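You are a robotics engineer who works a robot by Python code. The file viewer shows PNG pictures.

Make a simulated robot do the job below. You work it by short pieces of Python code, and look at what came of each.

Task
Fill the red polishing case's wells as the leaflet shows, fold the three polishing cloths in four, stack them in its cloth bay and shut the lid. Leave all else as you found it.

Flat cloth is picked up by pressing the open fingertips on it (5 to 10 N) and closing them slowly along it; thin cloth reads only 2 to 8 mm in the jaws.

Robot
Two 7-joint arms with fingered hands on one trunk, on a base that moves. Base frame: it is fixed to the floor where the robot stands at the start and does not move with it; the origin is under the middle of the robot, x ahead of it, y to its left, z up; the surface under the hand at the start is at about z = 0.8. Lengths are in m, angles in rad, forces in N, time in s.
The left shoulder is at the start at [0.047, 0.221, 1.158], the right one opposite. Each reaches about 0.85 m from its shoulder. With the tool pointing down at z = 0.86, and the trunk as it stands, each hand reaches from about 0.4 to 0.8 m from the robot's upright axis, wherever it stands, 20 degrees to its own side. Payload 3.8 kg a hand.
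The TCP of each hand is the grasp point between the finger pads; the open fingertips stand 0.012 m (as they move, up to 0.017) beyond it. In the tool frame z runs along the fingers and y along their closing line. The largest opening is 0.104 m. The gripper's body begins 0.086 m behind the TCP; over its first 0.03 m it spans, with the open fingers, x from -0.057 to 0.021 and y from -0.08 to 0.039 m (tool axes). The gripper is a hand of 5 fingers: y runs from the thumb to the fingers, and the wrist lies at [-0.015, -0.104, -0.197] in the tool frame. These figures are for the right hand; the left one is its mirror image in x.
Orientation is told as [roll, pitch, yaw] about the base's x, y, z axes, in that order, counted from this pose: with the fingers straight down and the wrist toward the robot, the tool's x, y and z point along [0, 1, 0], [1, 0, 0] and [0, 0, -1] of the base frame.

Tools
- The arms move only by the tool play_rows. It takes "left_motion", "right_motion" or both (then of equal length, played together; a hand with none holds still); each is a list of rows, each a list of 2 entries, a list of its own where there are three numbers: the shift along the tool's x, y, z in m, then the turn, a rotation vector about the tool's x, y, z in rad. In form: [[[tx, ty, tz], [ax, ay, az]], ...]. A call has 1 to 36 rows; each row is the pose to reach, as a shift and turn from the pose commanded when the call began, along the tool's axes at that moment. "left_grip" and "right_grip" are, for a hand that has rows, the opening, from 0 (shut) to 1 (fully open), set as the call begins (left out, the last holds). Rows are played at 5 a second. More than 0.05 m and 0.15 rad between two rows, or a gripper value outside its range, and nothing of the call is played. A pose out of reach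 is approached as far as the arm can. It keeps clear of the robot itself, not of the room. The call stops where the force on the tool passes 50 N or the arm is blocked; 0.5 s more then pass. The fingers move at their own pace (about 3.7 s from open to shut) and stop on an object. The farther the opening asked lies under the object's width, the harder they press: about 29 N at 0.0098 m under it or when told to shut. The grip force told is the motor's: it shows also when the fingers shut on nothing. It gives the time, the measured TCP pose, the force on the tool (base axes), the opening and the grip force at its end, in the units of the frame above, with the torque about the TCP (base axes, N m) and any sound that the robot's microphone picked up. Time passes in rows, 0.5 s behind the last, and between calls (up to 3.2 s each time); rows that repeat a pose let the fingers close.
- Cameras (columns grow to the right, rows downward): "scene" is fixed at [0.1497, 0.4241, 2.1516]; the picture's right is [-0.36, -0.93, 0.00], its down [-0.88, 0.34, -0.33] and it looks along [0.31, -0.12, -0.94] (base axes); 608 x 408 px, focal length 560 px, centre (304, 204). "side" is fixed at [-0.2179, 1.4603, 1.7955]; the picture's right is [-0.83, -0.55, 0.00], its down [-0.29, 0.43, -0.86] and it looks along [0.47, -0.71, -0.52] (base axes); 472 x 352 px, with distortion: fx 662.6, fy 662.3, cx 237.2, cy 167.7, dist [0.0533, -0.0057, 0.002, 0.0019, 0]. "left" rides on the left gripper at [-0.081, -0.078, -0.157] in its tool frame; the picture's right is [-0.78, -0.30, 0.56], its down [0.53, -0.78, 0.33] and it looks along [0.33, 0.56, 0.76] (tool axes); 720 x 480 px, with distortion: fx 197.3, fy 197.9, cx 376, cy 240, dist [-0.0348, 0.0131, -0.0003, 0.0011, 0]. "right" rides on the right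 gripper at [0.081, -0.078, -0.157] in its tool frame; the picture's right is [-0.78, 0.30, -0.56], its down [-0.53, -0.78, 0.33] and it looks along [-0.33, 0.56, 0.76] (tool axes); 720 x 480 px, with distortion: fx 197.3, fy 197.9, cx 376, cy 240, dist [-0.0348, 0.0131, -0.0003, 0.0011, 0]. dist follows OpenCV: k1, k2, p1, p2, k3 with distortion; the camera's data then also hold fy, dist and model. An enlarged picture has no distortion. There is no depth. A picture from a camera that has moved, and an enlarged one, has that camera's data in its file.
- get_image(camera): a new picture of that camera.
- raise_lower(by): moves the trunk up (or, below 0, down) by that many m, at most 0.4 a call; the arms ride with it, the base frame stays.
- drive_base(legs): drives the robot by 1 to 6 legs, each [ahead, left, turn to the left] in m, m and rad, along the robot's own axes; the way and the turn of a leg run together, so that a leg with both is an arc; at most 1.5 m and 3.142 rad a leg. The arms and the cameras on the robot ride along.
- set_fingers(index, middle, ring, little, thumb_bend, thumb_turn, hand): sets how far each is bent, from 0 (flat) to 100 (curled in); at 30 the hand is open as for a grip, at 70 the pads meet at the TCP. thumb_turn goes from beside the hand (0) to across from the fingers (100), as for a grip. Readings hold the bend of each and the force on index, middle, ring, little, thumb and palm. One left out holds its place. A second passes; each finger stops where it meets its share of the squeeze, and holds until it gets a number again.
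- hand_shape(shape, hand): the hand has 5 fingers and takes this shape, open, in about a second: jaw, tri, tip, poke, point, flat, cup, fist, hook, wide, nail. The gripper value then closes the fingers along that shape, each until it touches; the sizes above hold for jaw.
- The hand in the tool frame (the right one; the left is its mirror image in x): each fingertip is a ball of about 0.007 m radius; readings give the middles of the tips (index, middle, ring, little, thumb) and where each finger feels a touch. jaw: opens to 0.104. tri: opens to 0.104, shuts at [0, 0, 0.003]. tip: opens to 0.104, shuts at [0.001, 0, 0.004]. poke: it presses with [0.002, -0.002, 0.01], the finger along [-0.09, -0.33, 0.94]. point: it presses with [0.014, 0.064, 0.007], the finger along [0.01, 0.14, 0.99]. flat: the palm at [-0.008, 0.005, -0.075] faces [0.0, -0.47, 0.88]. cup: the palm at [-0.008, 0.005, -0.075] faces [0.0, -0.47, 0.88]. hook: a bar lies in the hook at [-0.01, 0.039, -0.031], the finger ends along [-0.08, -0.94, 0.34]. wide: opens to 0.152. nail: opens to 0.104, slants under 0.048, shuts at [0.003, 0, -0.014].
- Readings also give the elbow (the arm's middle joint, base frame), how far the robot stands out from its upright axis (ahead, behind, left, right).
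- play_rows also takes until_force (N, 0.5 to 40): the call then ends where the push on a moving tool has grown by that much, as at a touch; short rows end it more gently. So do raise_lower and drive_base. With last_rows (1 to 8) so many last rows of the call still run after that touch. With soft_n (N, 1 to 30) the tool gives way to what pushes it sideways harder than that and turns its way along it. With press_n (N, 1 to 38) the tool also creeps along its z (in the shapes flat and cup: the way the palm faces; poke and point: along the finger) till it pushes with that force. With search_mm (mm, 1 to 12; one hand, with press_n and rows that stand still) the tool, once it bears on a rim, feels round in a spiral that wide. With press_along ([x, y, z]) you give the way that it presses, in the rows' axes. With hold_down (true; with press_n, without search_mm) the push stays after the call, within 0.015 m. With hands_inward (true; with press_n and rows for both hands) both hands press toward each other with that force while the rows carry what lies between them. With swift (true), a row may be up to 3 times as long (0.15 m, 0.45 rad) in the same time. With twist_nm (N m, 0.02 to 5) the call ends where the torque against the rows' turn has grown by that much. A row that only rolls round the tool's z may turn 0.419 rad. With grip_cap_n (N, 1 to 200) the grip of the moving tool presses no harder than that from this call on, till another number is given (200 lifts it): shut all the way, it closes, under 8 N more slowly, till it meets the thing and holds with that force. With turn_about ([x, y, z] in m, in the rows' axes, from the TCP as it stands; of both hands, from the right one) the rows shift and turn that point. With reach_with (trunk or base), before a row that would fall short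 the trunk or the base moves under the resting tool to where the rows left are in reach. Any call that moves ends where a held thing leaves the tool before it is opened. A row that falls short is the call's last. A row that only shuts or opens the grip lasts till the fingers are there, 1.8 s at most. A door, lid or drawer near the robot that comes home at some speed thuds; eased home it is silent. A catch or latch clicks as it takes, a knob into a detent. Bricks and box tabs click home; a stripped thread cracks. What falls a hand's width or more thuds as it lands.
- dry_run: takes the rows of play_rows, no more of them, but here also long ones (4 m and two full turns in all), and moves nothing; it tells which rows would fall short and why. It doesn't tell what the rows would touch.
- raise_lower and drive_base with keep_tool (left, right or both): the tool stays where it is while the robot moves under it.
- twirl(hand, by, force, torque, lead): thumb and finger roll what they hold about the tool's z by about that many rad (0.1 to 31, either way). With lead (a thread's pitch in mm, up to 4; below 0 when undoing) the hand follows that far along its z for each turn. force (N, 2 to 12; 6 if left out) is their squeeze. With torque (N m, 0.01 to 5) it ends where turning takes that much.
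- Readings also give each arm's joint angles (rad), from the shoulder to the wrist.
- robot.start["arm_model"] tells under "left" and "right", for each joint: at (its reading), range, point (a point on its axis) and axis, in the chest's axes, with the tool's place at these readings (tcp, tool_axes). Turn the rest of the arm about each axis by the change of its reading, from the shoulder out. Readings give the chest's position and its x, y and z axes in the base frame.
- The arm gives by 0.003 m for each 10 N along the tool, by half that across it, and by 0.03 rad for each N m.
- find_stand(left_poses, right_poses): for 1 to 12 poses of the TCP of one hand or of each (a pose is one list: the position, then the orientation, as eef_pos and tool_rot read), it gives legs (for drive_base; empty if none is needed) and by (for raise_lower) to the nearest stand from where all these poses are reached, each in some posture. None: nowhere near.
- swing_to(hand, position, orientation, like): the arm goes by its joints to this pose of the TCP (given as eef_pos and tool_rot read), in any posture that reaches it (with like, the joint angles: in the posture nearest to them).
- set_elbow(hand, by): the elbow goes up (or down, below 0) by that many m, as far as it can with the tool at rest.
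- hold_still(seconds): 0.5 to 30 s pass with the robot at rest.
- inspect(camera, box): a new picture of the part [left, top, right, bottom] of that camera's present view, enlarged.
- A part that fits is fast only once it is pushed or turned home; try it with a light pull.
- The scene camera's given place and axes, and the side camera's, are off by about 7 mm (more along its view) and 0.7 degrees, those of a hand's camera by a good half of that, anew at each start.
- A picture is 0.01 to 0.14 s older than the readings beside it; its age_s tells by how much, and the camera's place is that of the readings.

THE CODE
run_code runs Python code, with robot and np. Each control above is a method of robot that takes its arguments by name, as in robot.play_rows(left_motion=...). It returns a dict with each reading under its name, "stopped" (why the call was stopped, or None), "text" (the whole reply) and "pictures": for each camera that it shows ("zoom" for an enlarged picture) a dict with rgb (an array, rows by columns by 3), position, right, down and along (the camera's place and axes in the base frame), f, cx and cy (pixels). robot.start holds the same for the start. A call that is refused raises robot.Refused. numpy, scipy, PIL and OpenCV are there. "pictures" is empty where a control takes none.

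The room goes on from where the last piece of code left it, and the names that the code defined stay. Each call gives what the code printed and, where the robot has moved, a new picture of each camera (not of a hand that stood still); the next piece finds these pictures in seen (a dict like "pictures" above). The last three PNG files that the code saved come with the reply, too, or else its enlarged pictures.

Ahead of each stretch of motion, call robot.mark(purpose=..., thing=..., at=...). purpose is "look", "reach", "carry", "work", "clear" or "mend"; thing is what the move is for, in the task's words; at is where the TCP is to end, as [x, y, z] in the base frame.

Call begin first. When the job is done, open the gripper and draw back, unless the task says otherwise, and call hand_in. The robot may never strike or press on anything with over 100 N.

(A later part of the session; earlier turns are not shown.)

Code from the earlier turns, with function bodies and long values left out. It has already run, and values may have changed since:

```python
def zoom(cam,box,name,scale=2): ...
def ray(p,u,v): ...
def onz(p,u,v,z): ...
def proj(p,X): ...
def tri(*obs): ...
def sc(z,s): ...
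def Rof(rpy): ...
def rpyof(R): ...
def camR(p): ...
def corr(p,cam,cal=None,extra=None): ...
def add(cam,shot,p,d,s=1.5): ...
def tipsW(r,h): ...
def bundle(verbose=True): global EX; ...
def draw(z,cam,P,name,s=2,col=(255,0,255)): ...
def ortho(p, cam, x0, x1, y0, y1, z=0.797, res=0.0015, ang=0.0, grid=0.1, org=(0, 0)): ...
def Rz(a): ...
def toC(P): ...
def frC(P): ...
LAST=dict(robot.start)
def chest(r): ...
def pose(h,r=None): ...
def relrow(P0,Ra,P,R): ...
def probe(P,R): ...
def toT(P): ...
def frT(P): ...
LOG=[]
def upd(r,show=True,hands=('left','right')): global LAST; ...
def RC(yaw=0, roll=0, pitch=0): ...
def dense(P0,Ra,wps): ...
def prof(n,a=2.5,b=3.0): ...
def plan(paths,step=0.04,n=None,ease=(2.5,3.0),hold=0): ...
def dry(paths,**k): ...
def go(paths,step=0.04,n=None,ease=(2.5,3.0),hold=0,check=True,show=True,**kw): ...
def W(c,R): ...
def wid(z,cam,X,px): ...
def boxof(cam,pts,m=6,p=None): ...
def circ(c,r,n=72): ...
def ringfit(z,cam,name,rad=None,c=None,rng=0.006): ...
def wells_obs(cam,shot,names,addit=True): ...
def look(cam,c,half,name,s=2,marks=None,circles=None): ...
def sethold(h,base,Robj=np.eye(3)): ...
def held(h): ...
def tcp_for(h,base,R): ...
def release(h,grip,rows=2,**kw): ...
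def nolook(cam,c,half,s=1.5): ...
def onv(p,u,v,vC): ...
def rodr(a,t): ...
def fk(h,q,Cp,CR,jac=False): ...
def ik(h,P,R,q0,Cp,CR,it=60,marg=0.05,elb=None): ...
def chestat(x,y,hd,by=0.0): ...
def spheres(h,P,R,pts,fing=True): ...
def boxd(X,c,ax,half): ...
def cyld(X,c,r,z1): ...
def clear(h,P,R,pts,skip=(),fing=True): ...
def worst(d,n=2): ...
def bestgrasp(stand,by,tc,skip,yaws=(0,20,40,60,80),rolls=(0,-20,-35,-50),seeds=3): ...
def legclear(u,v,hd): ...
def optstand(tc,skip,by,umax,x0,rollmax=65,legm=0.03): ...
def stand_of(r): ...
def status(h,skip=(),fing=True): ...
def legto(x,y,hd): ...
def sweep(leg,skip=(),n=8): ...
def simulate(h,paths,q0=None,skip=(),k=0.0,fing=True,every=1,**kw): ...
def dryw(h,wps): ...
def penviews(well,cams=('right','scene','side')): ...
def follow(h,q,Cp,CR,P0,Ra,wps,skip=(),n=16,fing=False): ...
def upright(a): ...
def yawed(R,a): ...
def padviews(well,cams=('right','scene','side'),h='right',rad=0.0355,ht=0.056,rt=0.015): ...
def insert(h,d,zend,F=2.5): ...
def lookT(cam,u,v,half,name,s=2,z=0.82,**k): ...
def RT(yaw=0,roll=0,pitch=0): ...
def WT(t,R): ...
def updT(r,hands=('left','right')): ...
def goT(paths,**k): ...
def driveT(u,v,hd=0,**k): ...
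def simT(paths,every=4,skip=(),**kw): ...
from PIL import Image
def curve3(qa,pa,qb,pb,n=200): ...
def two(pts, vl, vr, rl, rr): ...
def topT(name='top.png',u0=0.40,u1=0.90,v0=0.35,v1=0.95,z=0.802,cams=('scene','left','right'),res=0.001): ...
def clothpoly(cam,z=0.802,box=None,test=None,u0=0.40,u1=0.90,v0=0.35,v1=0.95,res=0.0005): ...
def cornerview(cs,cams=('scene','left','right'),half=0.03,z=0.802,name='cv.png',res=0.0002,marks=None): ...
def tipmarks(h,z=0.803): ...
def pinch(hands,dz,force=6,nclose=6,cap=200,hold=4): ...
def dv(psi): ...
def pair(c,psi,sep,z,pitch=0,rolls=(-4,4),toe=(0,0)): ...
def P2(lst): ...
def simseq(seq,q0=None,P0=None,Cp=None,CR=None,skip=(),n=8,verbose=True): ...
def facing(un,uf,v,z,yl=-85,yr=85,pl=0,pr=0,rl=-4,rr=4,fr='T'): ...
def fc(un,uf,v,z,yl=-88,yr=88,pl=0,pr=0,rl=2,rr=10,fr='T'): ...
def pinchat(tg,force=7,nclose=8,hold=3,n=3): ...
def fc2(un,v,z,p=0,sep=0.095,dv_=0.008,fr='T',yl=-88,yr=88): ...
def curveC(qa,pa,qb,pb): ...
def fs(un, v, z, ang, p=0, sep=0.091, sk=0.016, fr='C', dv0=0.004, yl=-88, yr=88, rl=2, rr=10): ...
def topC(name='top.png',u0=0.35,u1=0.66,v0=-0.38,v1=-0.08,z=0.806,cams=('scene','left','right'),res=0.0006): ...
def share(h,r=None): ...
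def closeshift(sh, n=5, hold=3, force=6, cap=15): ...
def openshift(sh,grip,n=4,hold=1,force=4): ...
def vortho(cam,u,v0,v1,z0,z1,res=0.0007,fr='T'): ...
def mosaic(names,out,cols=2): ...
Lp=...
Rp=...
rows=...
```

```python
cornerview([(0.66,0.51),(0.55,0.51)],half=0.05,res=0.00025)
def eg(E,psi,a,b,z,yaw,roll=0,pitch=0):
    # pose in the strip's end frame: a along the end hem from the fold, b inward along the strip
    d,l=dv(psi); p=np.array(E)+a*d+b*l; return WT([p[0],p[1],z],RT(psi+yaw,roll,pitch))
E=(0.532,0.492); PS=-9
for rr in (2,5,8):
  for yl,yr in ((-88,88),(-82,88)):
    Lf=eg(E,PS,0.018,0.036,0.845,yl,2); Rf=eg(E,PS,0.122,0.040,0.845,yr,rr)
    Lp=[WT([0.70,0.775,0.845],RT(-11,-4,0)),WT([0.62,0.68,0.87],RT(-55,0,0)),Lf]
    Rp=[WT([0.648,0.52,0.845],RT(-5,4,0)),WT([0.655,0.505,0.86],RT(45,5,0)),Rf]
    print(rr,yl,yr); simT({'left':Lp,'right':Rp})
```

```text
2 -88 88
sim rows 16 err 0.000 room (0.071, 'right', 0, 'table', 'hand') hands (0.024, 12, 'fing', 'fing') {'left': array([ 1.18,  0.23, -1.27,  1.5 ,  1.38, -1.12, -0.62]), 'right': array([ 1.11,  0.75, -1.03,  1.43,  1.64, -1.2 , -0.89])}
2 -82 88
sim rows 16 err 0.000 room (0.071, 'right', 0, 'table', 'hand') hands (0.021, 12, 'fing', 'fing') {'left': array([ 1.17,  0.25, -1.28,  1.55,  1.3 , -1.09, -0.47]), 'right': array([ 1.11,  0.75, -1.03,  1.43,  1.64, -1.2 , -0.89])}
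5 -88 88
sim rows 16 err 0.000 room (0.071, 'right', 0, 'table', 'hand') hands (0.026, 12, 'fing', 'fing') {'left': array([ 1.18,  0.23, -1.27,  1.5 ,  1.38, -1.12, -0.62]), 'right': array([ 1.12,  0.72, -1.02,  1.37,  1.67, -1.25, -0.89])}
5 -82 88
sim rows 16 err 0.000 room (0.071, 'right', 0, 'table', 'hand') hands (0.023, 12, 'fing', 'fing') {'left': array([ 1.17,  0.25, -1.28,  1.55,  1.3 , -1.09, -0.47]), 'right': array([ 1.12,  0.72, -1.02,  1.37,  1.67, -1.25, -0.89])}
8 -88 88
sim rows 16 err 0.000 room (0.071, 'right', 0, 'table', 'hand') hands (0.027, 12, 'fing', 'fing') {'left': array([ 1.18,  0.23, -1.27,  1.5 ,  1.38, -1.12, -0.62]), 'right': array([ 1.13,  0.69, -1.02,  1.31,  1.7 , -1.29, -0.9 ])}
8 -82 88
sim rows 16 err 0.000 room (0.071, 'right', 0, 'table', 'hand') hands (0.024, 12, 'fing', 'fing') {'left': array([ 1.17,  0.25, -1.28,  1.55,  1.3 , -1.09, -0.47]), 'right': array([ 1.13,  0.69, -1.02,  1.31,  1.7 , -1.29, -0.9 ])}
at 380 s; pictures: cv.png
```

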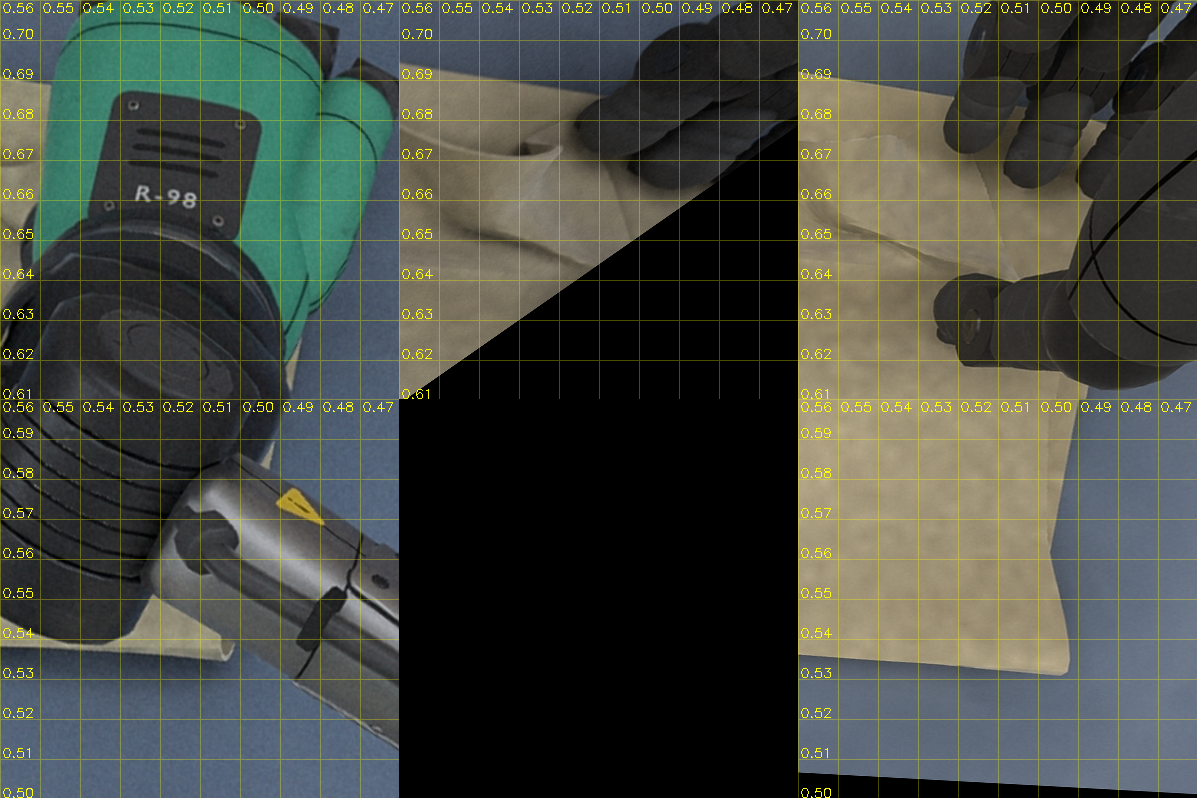

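```python
robot.mark(purpose='reach',thing='beige polishing cloth, right end',at=frT([0.668,0.55,0.84]).tolist())
Lp=[WT([0.702,0.778,0.835],RT(-9,-4,0)),WT([0.69,0.785,0.87],RT(-14,-4,0))]
Rp=[WT([0.648,0.52,0.842],RT(-5,4,0)),WT([0.658,0.53,0.855],RT(45,3,0)),WT([0.668,0.548,0.843],RT(85,2,0))]
simT({'left':Lp,'right':Rp})
goT({'left':Lp,'right':Rp},right_grip=0.34)
topT('top.png',0.50,0.76,0.45,0.85,res=0.0007)
cornerview([(0.66,0.525),(0.69,0.77)],half=0.05,res=0.00025)
```

```text
sim rows 17 err 0.000 room (0.066, 'left', 0, 'table', 'hand') hands (0.065, 0, 'cam', 'cam') {'left': array([ 1.07,  0.76, -1.04,  1.74,  0.83, -1.13,  0.65]), 'right': array([ 1.16,  0.62, -1.06,  1.31,  1.65, -1.25, -0.97])}
t=383.4 stopped=None
 left T[0.6908 0.7851 0.8686] rot[ -4.    0.1 -13.6] F[-0.2  0.1  0. ] w=0.0365 ff=0.1 [0.0, 0.0, 0.1, 0.0, 0.0, 0.0] elb[0.35 1.06 1.03] q[ 1.06  0.76 -1.03  1.74  0.83 -1.13  0.65]
 right T[0.6684 0.5478 0.8436] rot[ 2.3 -0.4 84.7] F[-0.1  0.   0.2] w=0.0365 ff=0.1 [0.1, 0.0, 0.1, 0.0, 0.0, 0.0] elb[0.39 0.29 1.04] q[ 1.14  0.61 -1.03  1.31  1.63 -1.26 -0.97]
at 383 s; pictures: scene, right, left, side, top.png, cv.png
```

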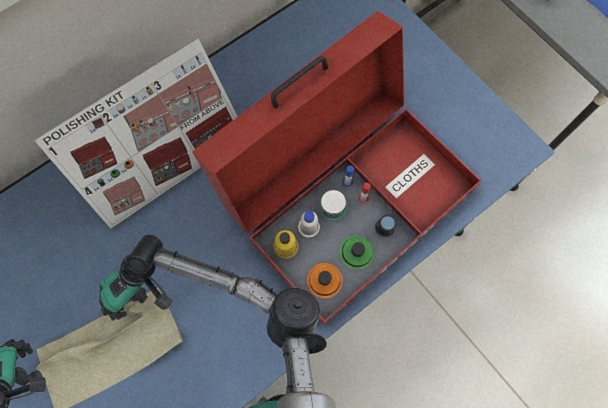

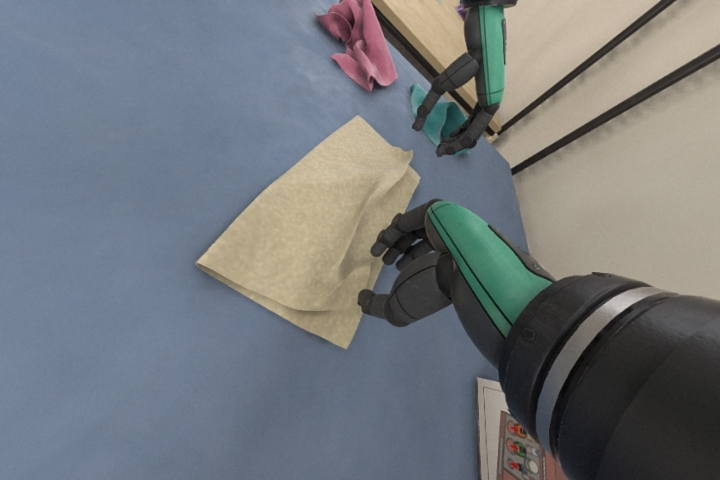

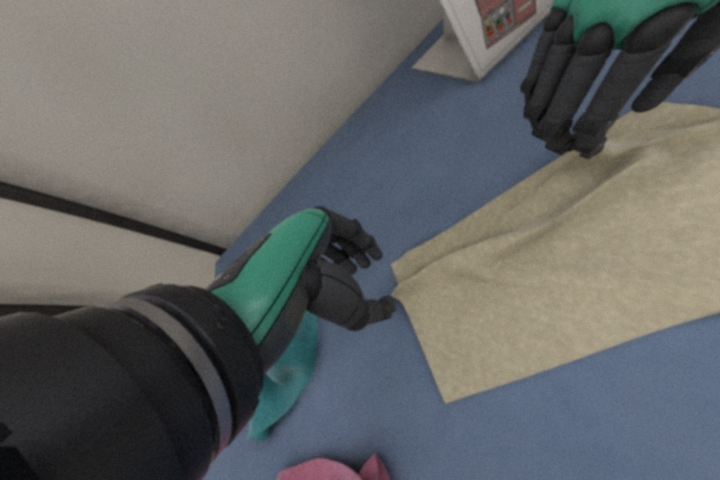

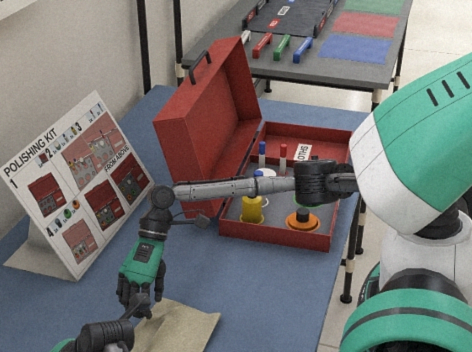

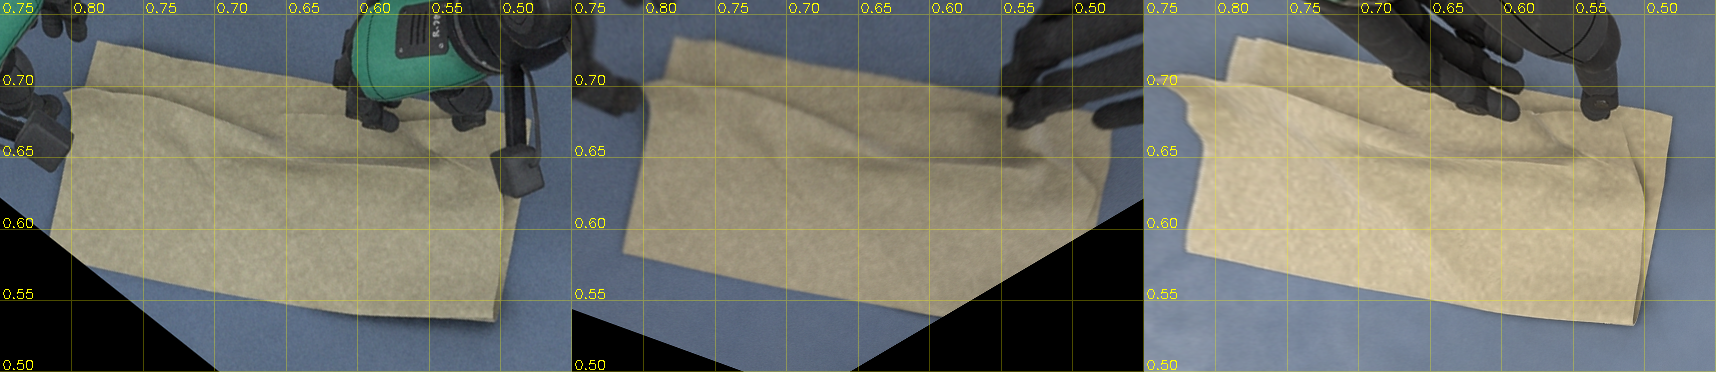

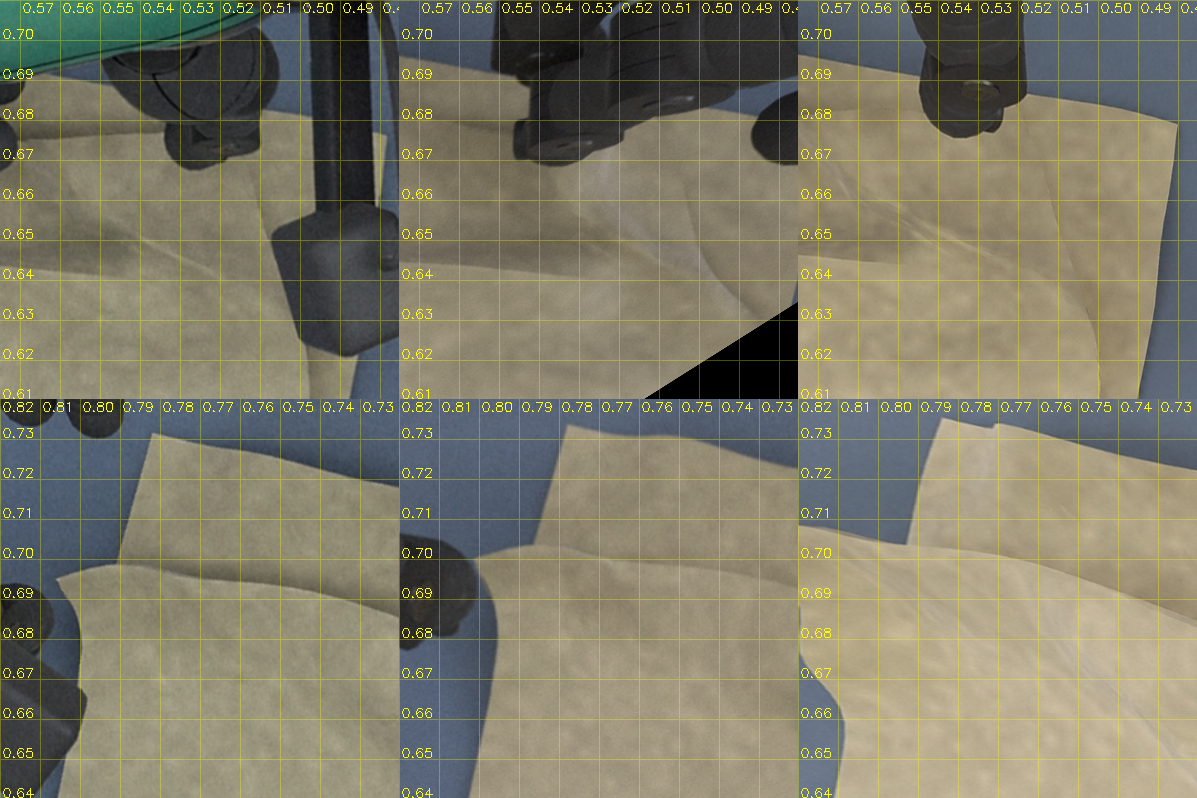

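```python
qa=corr(lookT('left',0.69,0.775,0.04,'l.png',s=1,z=0.81),'left'); qb=corr(lookT('right',0.69,0.775,0.05,'r.png',s=1,z=0.81),'right')
qa2=corr(lookT('left',0.68,0.69,0.05,'l2.png',s=1,z=0.81),'left'); qb2=corr(lookT('right',0.67,0.66,0.05,'r2.png',s=1,z=0.81),'right')
qb3=corr(lookT('right',0.65,0.53,0.045,'r3.png',s=1,z=0.81),'right'); qa3=corr(lookT('left',0.65,0.53,0.045,'l3.png',s=1,z=0.81),'left')
mosaic(['l3.png','r3.png'],'m2.png')
mosaic(['l.png','r.png','l2.png','r2.png'],'m.png')
```

```text
at 383 s; pictures: l3.png, m2.png, m.png
```

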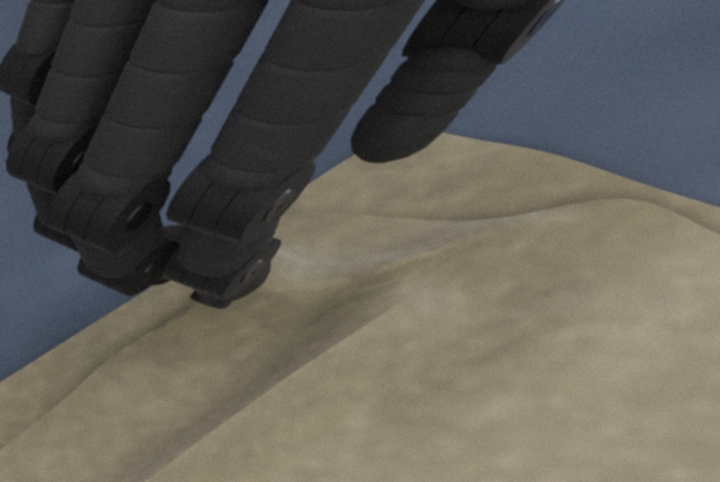

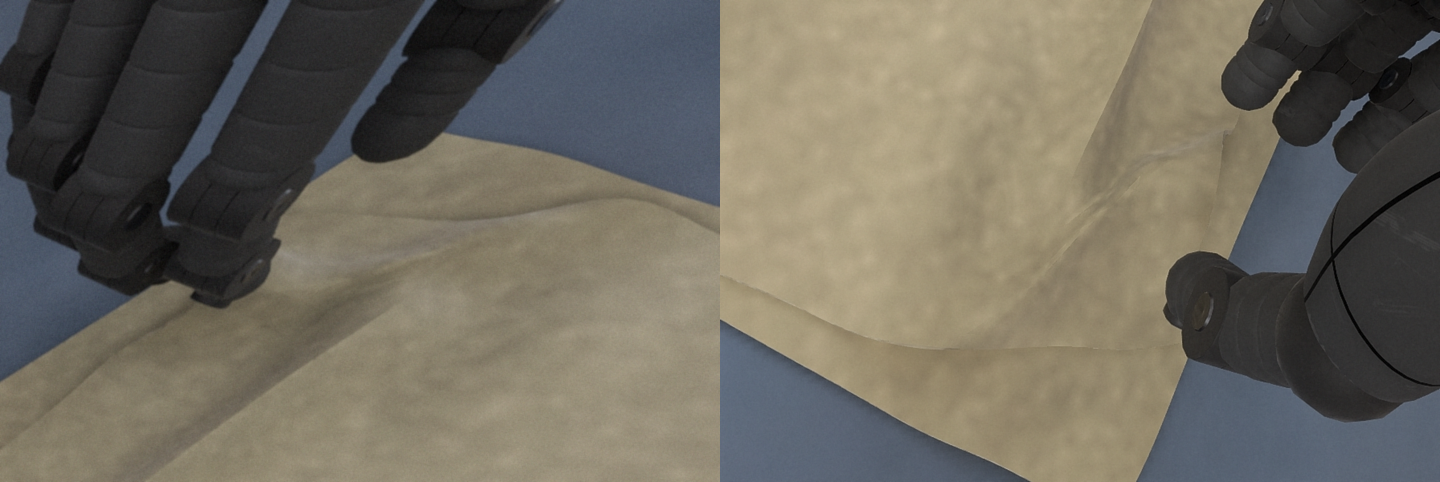

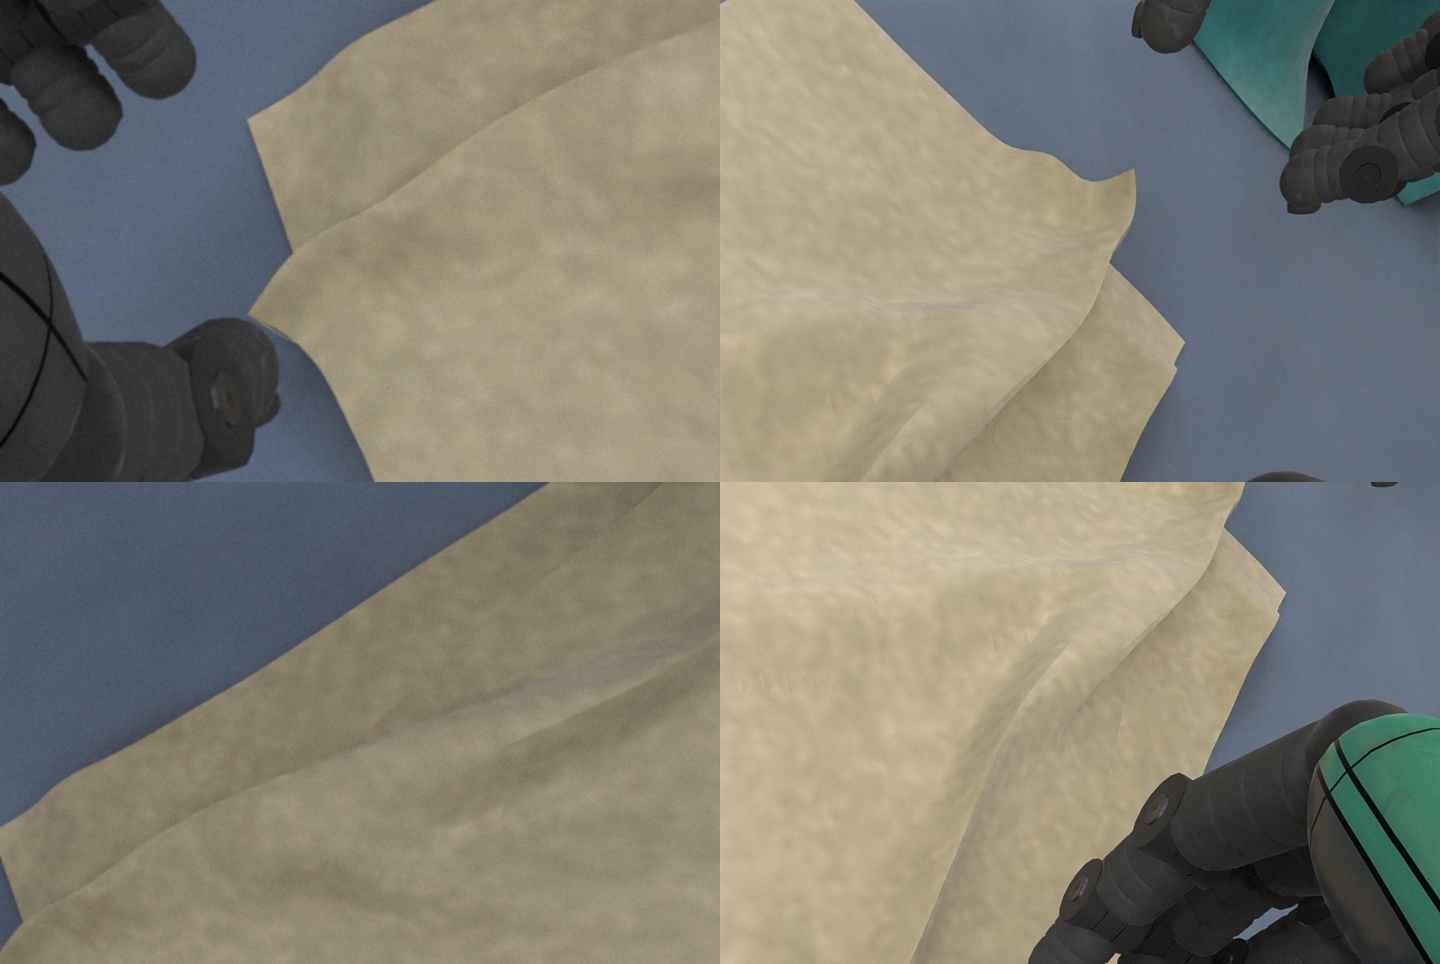

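```python
X,e=tri((qa,248,315),(qb,414,168)); print(toT(X),e)
E=(0.535,0.507); PS=-9.5
Lf=eg(E,PS,0.018,0.036,0.84,-88,2)
Lp=[WT([0.62,0.70,0.878],RT(-50,-1,0)),WT([0.565,0.59,0.862],RT(-88,2,0)),Lf]
Rp=[WT([0.6696,0.557,0.824],RT(85,2,0))]
simT({'left':Lp,'right':Rp})
goT({'left':Lp,'right':Rp},right_grip=0.44,left_grip=0.40)
def tipview(h,name,half=0.05,z=0.803,s=1):
    c=toT(LAST[h+'_eef_pos']); return lookT(h,c[0],c[1],half,name,s=s,z=0.81,marks=tipmarks(h,z))
tipview('right','r.png'); tipview('left','l.png'); mosaic(['l.png','r.png'],'m.png')
```

```text
[0.689  0.7938 0.8286] [0.0006 0.0006]
sim rows 16 err 0.000 room (0.074, 'right', 13, 'table', 'hand') hands (0.003, 15, 'hand', 'cam') {'left': array([ 1.16,  0.27, -1.25,  1.51,  1.39, -1.13, -0.66]), 'right': array([ 1.12,  0.58, -1.05,  1.28,  1.61, -1.23, -0.99])}
t=386.9 stopped=None
 left T[0.5569 0.5393 0.8406] rot[  1.9   0.1 -97.6] F[-0.6  0.2  0.2] w=0.0401 ff=0.0 [0.0, 0.1, 0.0, 0.1, 0.0, 0.0] elb[0.41 0.92 1.01] q[ 1.15  0.26 -1.24  1.52  1.38 -1.14 -0.66]
 right T[0.6701 0.5569 0.8237] rot[ 2.1  0.3 85.1] F[0.  0.  0.1] w=0.0456 ff=0.1 [0.0, 0.0, 0.1, 0.0, 0.0, 0.0] elb[0.39 0.29 1.03] q[ 1.14  0.58 -1.07  1.27  1.62 -1.23 -0.99]
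at 387 s; pictures: scene, right, left, side, r.png, l.png, m.png
```

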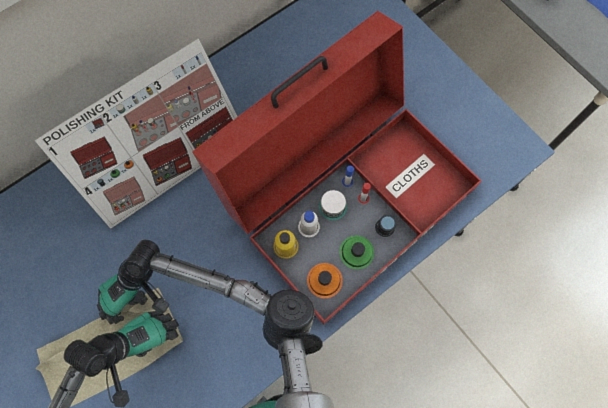

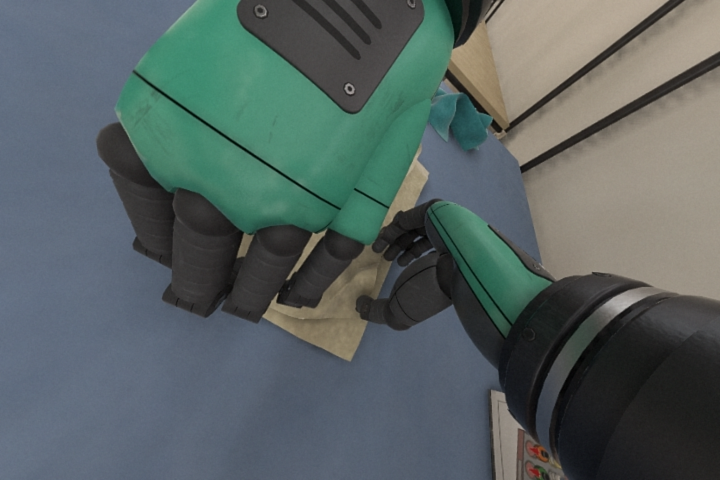

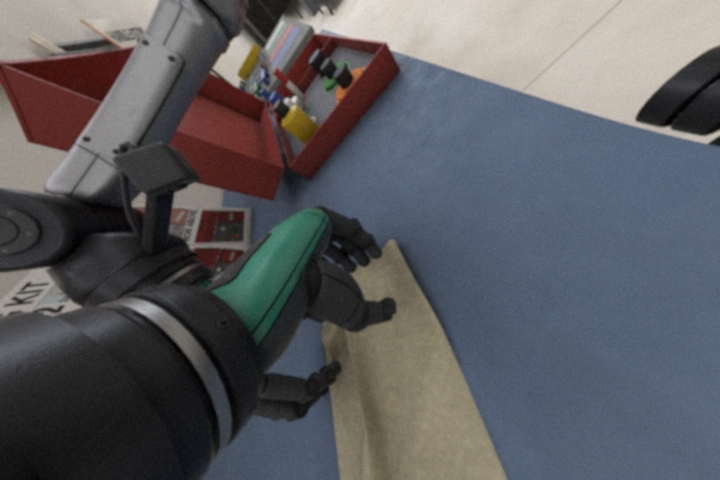

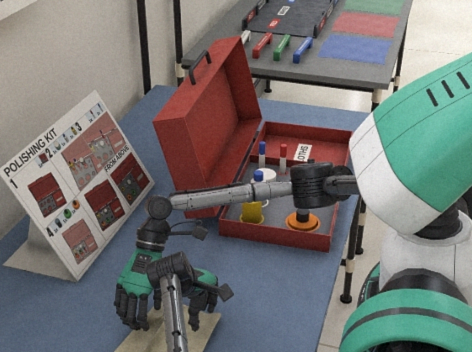

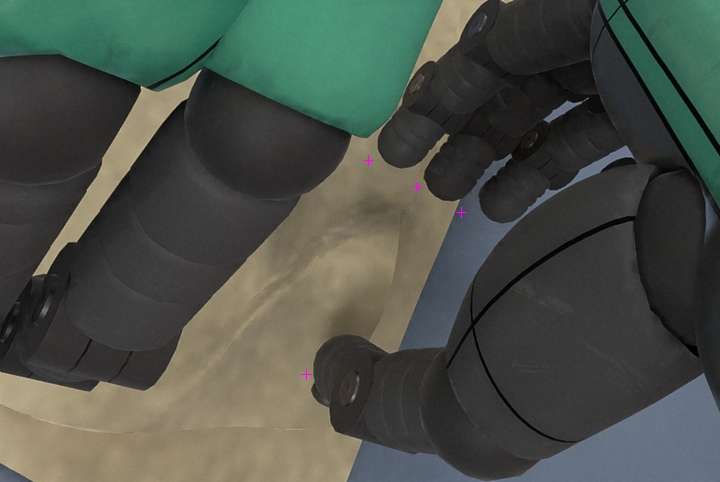

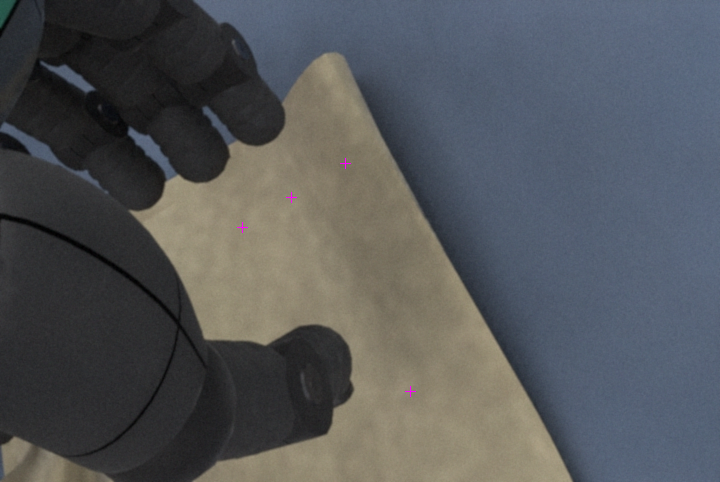

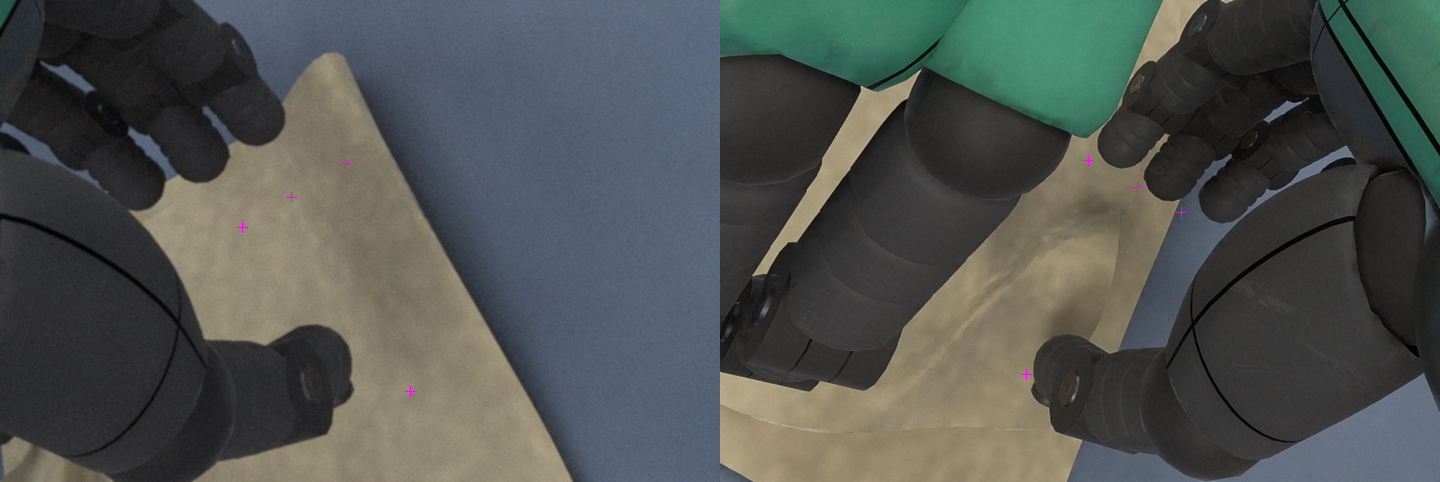

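```python
robot.mark(purpose='work',thing='beige polishing cloth, smooth its corner',at=frT([0.669,0.544,0.816]).tolist())
tg={'left':[WT([0.557,0.536,0.8165],RT(-97.5,2,0))],'right':[WT([0.671,0.555,0.8165],RT(85,3,0))]}
simT(tg)
rows,_=plan(tg,n=3,hold=3,ease=(1.0,2.0))
updT(robot.play_rows(**rows,press_n=4))
share('left'); share('right')
tipview('right','r.png'); tipview('left','l.png'); mosaic(['l.png','r.png'],'m.png')
```

```text
sim rows 1 err 0.000 room (0.065, 'right', 0, 'table', 'hand') hands (0.017, 0, 'hand', 'cam') {'left': array([ 1.12,  0.25, -1.26,  1.48,  1.36, -1.1 , -0.69]), 'right': array([ 1.13,  0.57, -1.07,  1.24,  1.64, -1.23, -1.01])}
t=388.6 stopped=None
 left T[0.5577 0.5363 0.8175] rot[  2.1  -0.4 -97.6] F[0.4 1.  5.4] w=0.0416 ff=0.2 [0.0, 0.0, 0.0, 0.1, 0.0, 0.0] elb[0.41 0.92 1.  ] q[ 1.12  0.25 -1.25  1.48  1.36 -1.1  -0.7 ]
 right T[0.6704 0.5559 0.8152] rot[ 2.4  0.1 85.1] F[-0.4 -0.7  6. ] w=0.0452 ff=0.1 [0.0, 0.0, 0.1, 0.0, 0.0, 0.1] elb[0.39 0.3  1.03] q[ 1.13  0.57 -1.06  1.24  1.63 -1.22 -1.01]
  * left_mean force: [-0.22, 0.95, 7.28]
  * right_mean force: [-0.06, -0.37, 5.75]
left F tool [ 0.2  -0.92 -7.28] T tool [-0.112  0.013 -0.024] T base [-0.11 -0.03  0.02] tips [0.814  0.8139 0.8185 0.8153]
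right F tool [ 0.37 -0.36 -5.74] T tool [0.118 0.014 0.035] T base [-0.12 -0.01 -0.03] tips [0.8113 0.8108 0.8136 0.81  ]
at 389 s; pictures: scene, right, left, side, r.png, l.png, m.png
```

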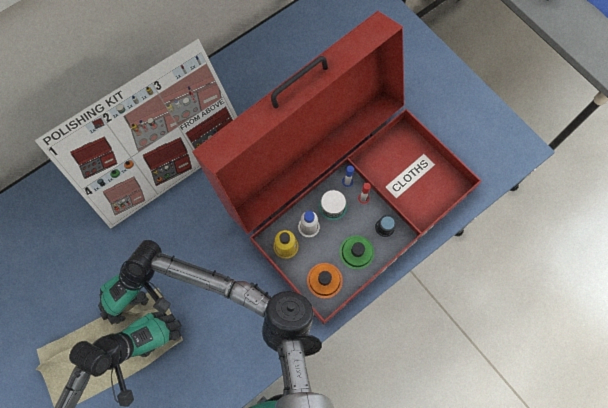

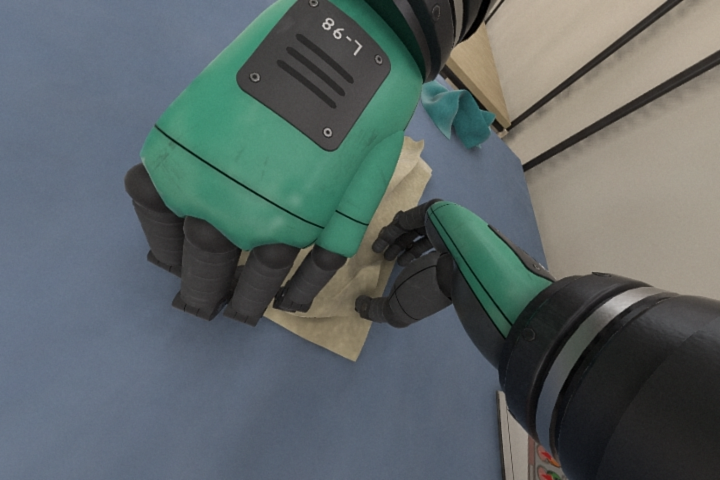

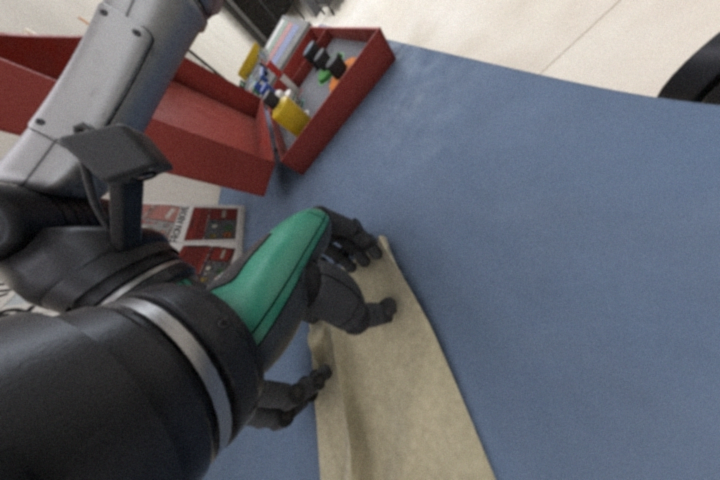

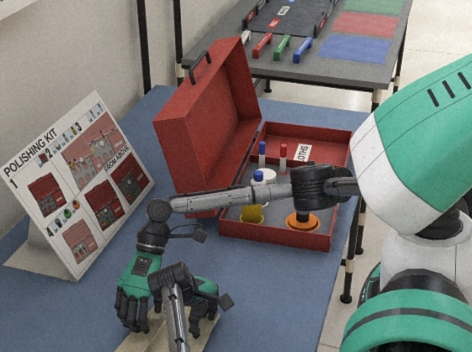

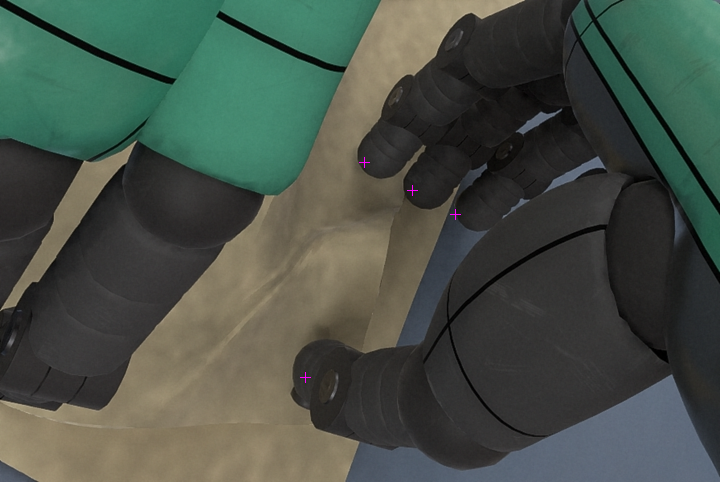

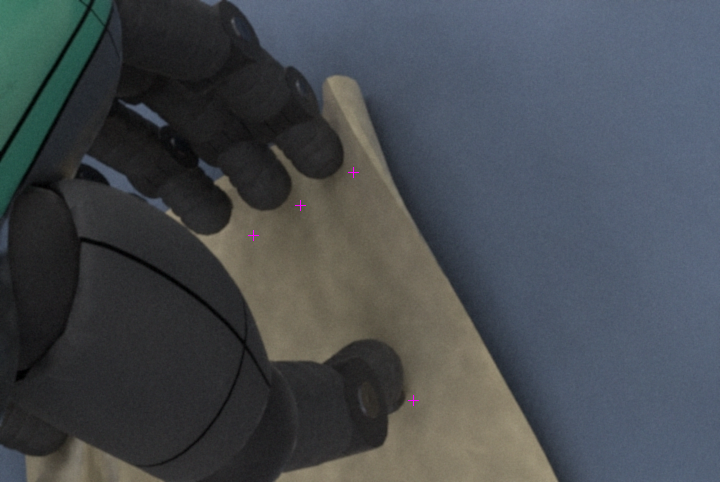

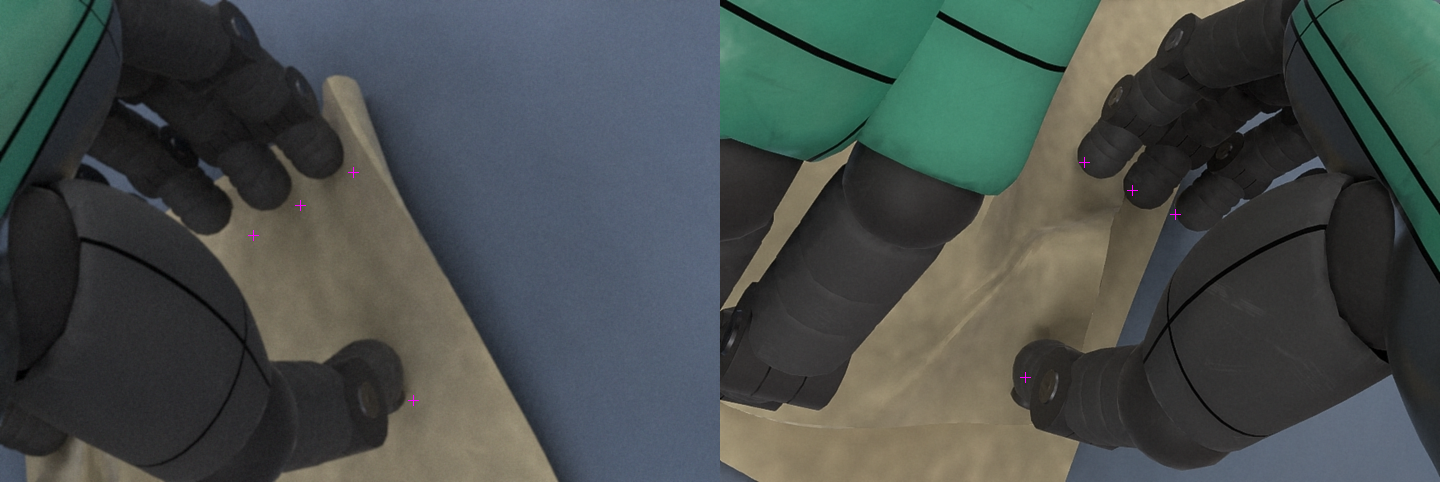

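```python
openshift({'right':-0.012},0.67,n=4,hold=1,force=4)
share('right')
lookT('right',0.655,0.52,0.06,'r.png',s=1,z=0.81,marks=tipmarks('right'))
cornerview([(0.65,0.52)],half=0.06,res=0.0003,z=0.803)
```

```text
t=390.1 stopped=None
 right T[0.6694 0.544  0.8144] rot[ 2.4 -0.4 85.1] F[0.  0.5 3.9] w=0.0650 ff=2.5 [0.1, 0.0, 0.0, 0.1, 0.1, 0.0] elb[0.39 0.29 1.03] q[ 1.11  0.6  -1.05  1.25  1.64 -1.23 -1.03]
right F tool [ 0.37 -0.31 -5.74] T tool [-0.113  0.007 -0.015] T base [0.11 0.03 0.01] tips [0.8107 0.8114 0.8135 0.8115]
at 391 s; pictures: scene, right, side, r.png, cv.png
```

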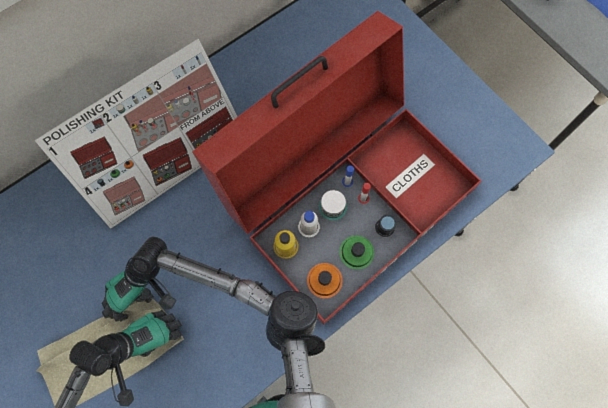

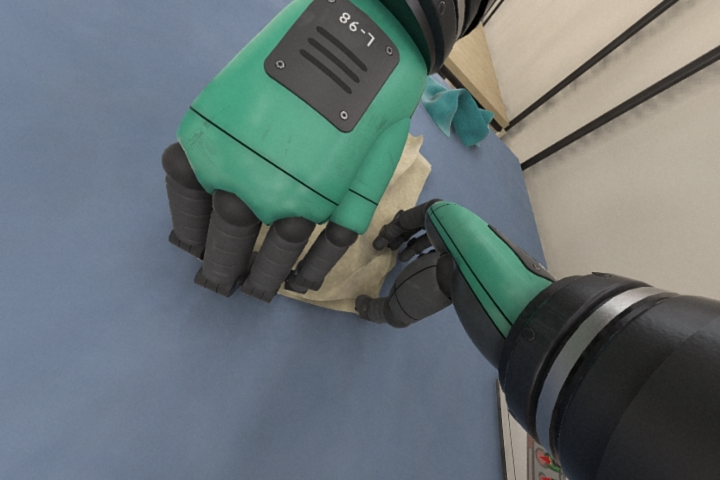

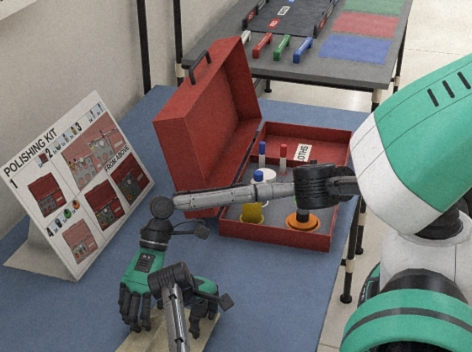

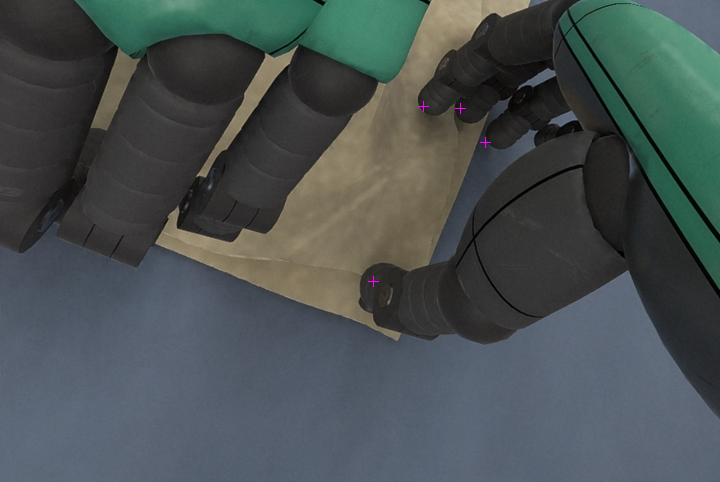

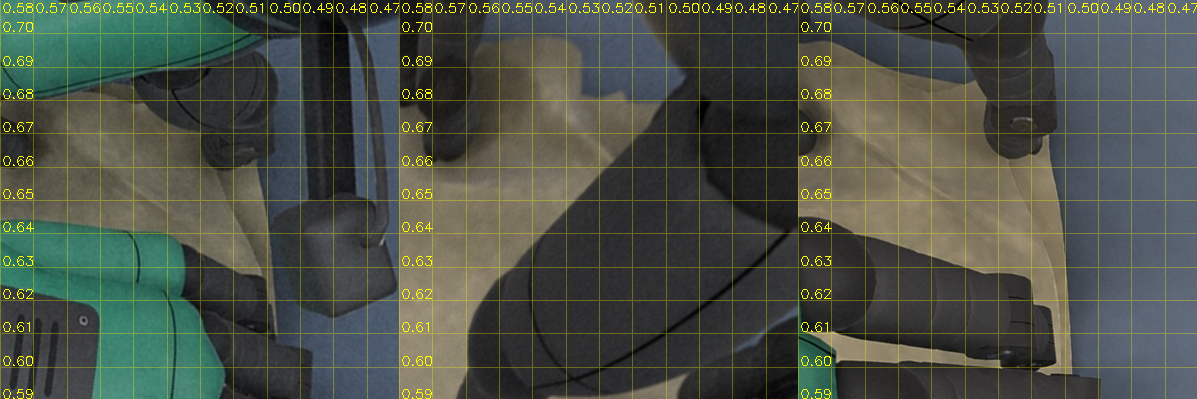

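```python
for r in LOG[-2:]:
    print(r['t'],np.round(toT(tipsW(r,'right')),4).tolist(),r['right_bend'],r['right_wrist_force'],r.get('right_touch'))
lookT('right',0.675,0.55,0.035,'r.png',s=1,z=0.81); lookT('left',0.675,0.55,0.045,'l.png',s=1,z=0.81); lookT('side',0.66,0.55,0.06,'s.png',s=1.4,z=0.81); lookT('scene',0.66,0.55,0.06,'c.png',s=1.18,z=0.81)
mosaic(['l.png','r.png','s.png','c.png'],'m.png')
topT('top.png',0.50,0.76,0.45,0.85,res=0.0007)
```

```text
388.6 [[0.6671, 0.5855, 0.8113], [0.684, 0.585, 0.8108], [0.7002, 0.5845, 0.8136], [0.7159, 0.5849, 0.8257], [0.6676, 0.5248, 0.81]] [53.0, 53.0, 52.0, 52.0, 54.0, 100.0] [-0.2, -0.8, 6.0] None
390.1 [[0.6668, 0.5819, 0.8107], [0.6844, 0.5905, 0.8114], [0.7002, 0.581, 0.8135], [0.7168, 0.5823, 0.8251], [0.6661, 0.5089, 0.8115]] [46.0, 40.0, 45.0, 44.0, 47.0, 99.0] [-0.1, 0.5, 3.9] None
at 391 s; pictures: c.png, m.png, top.png
```

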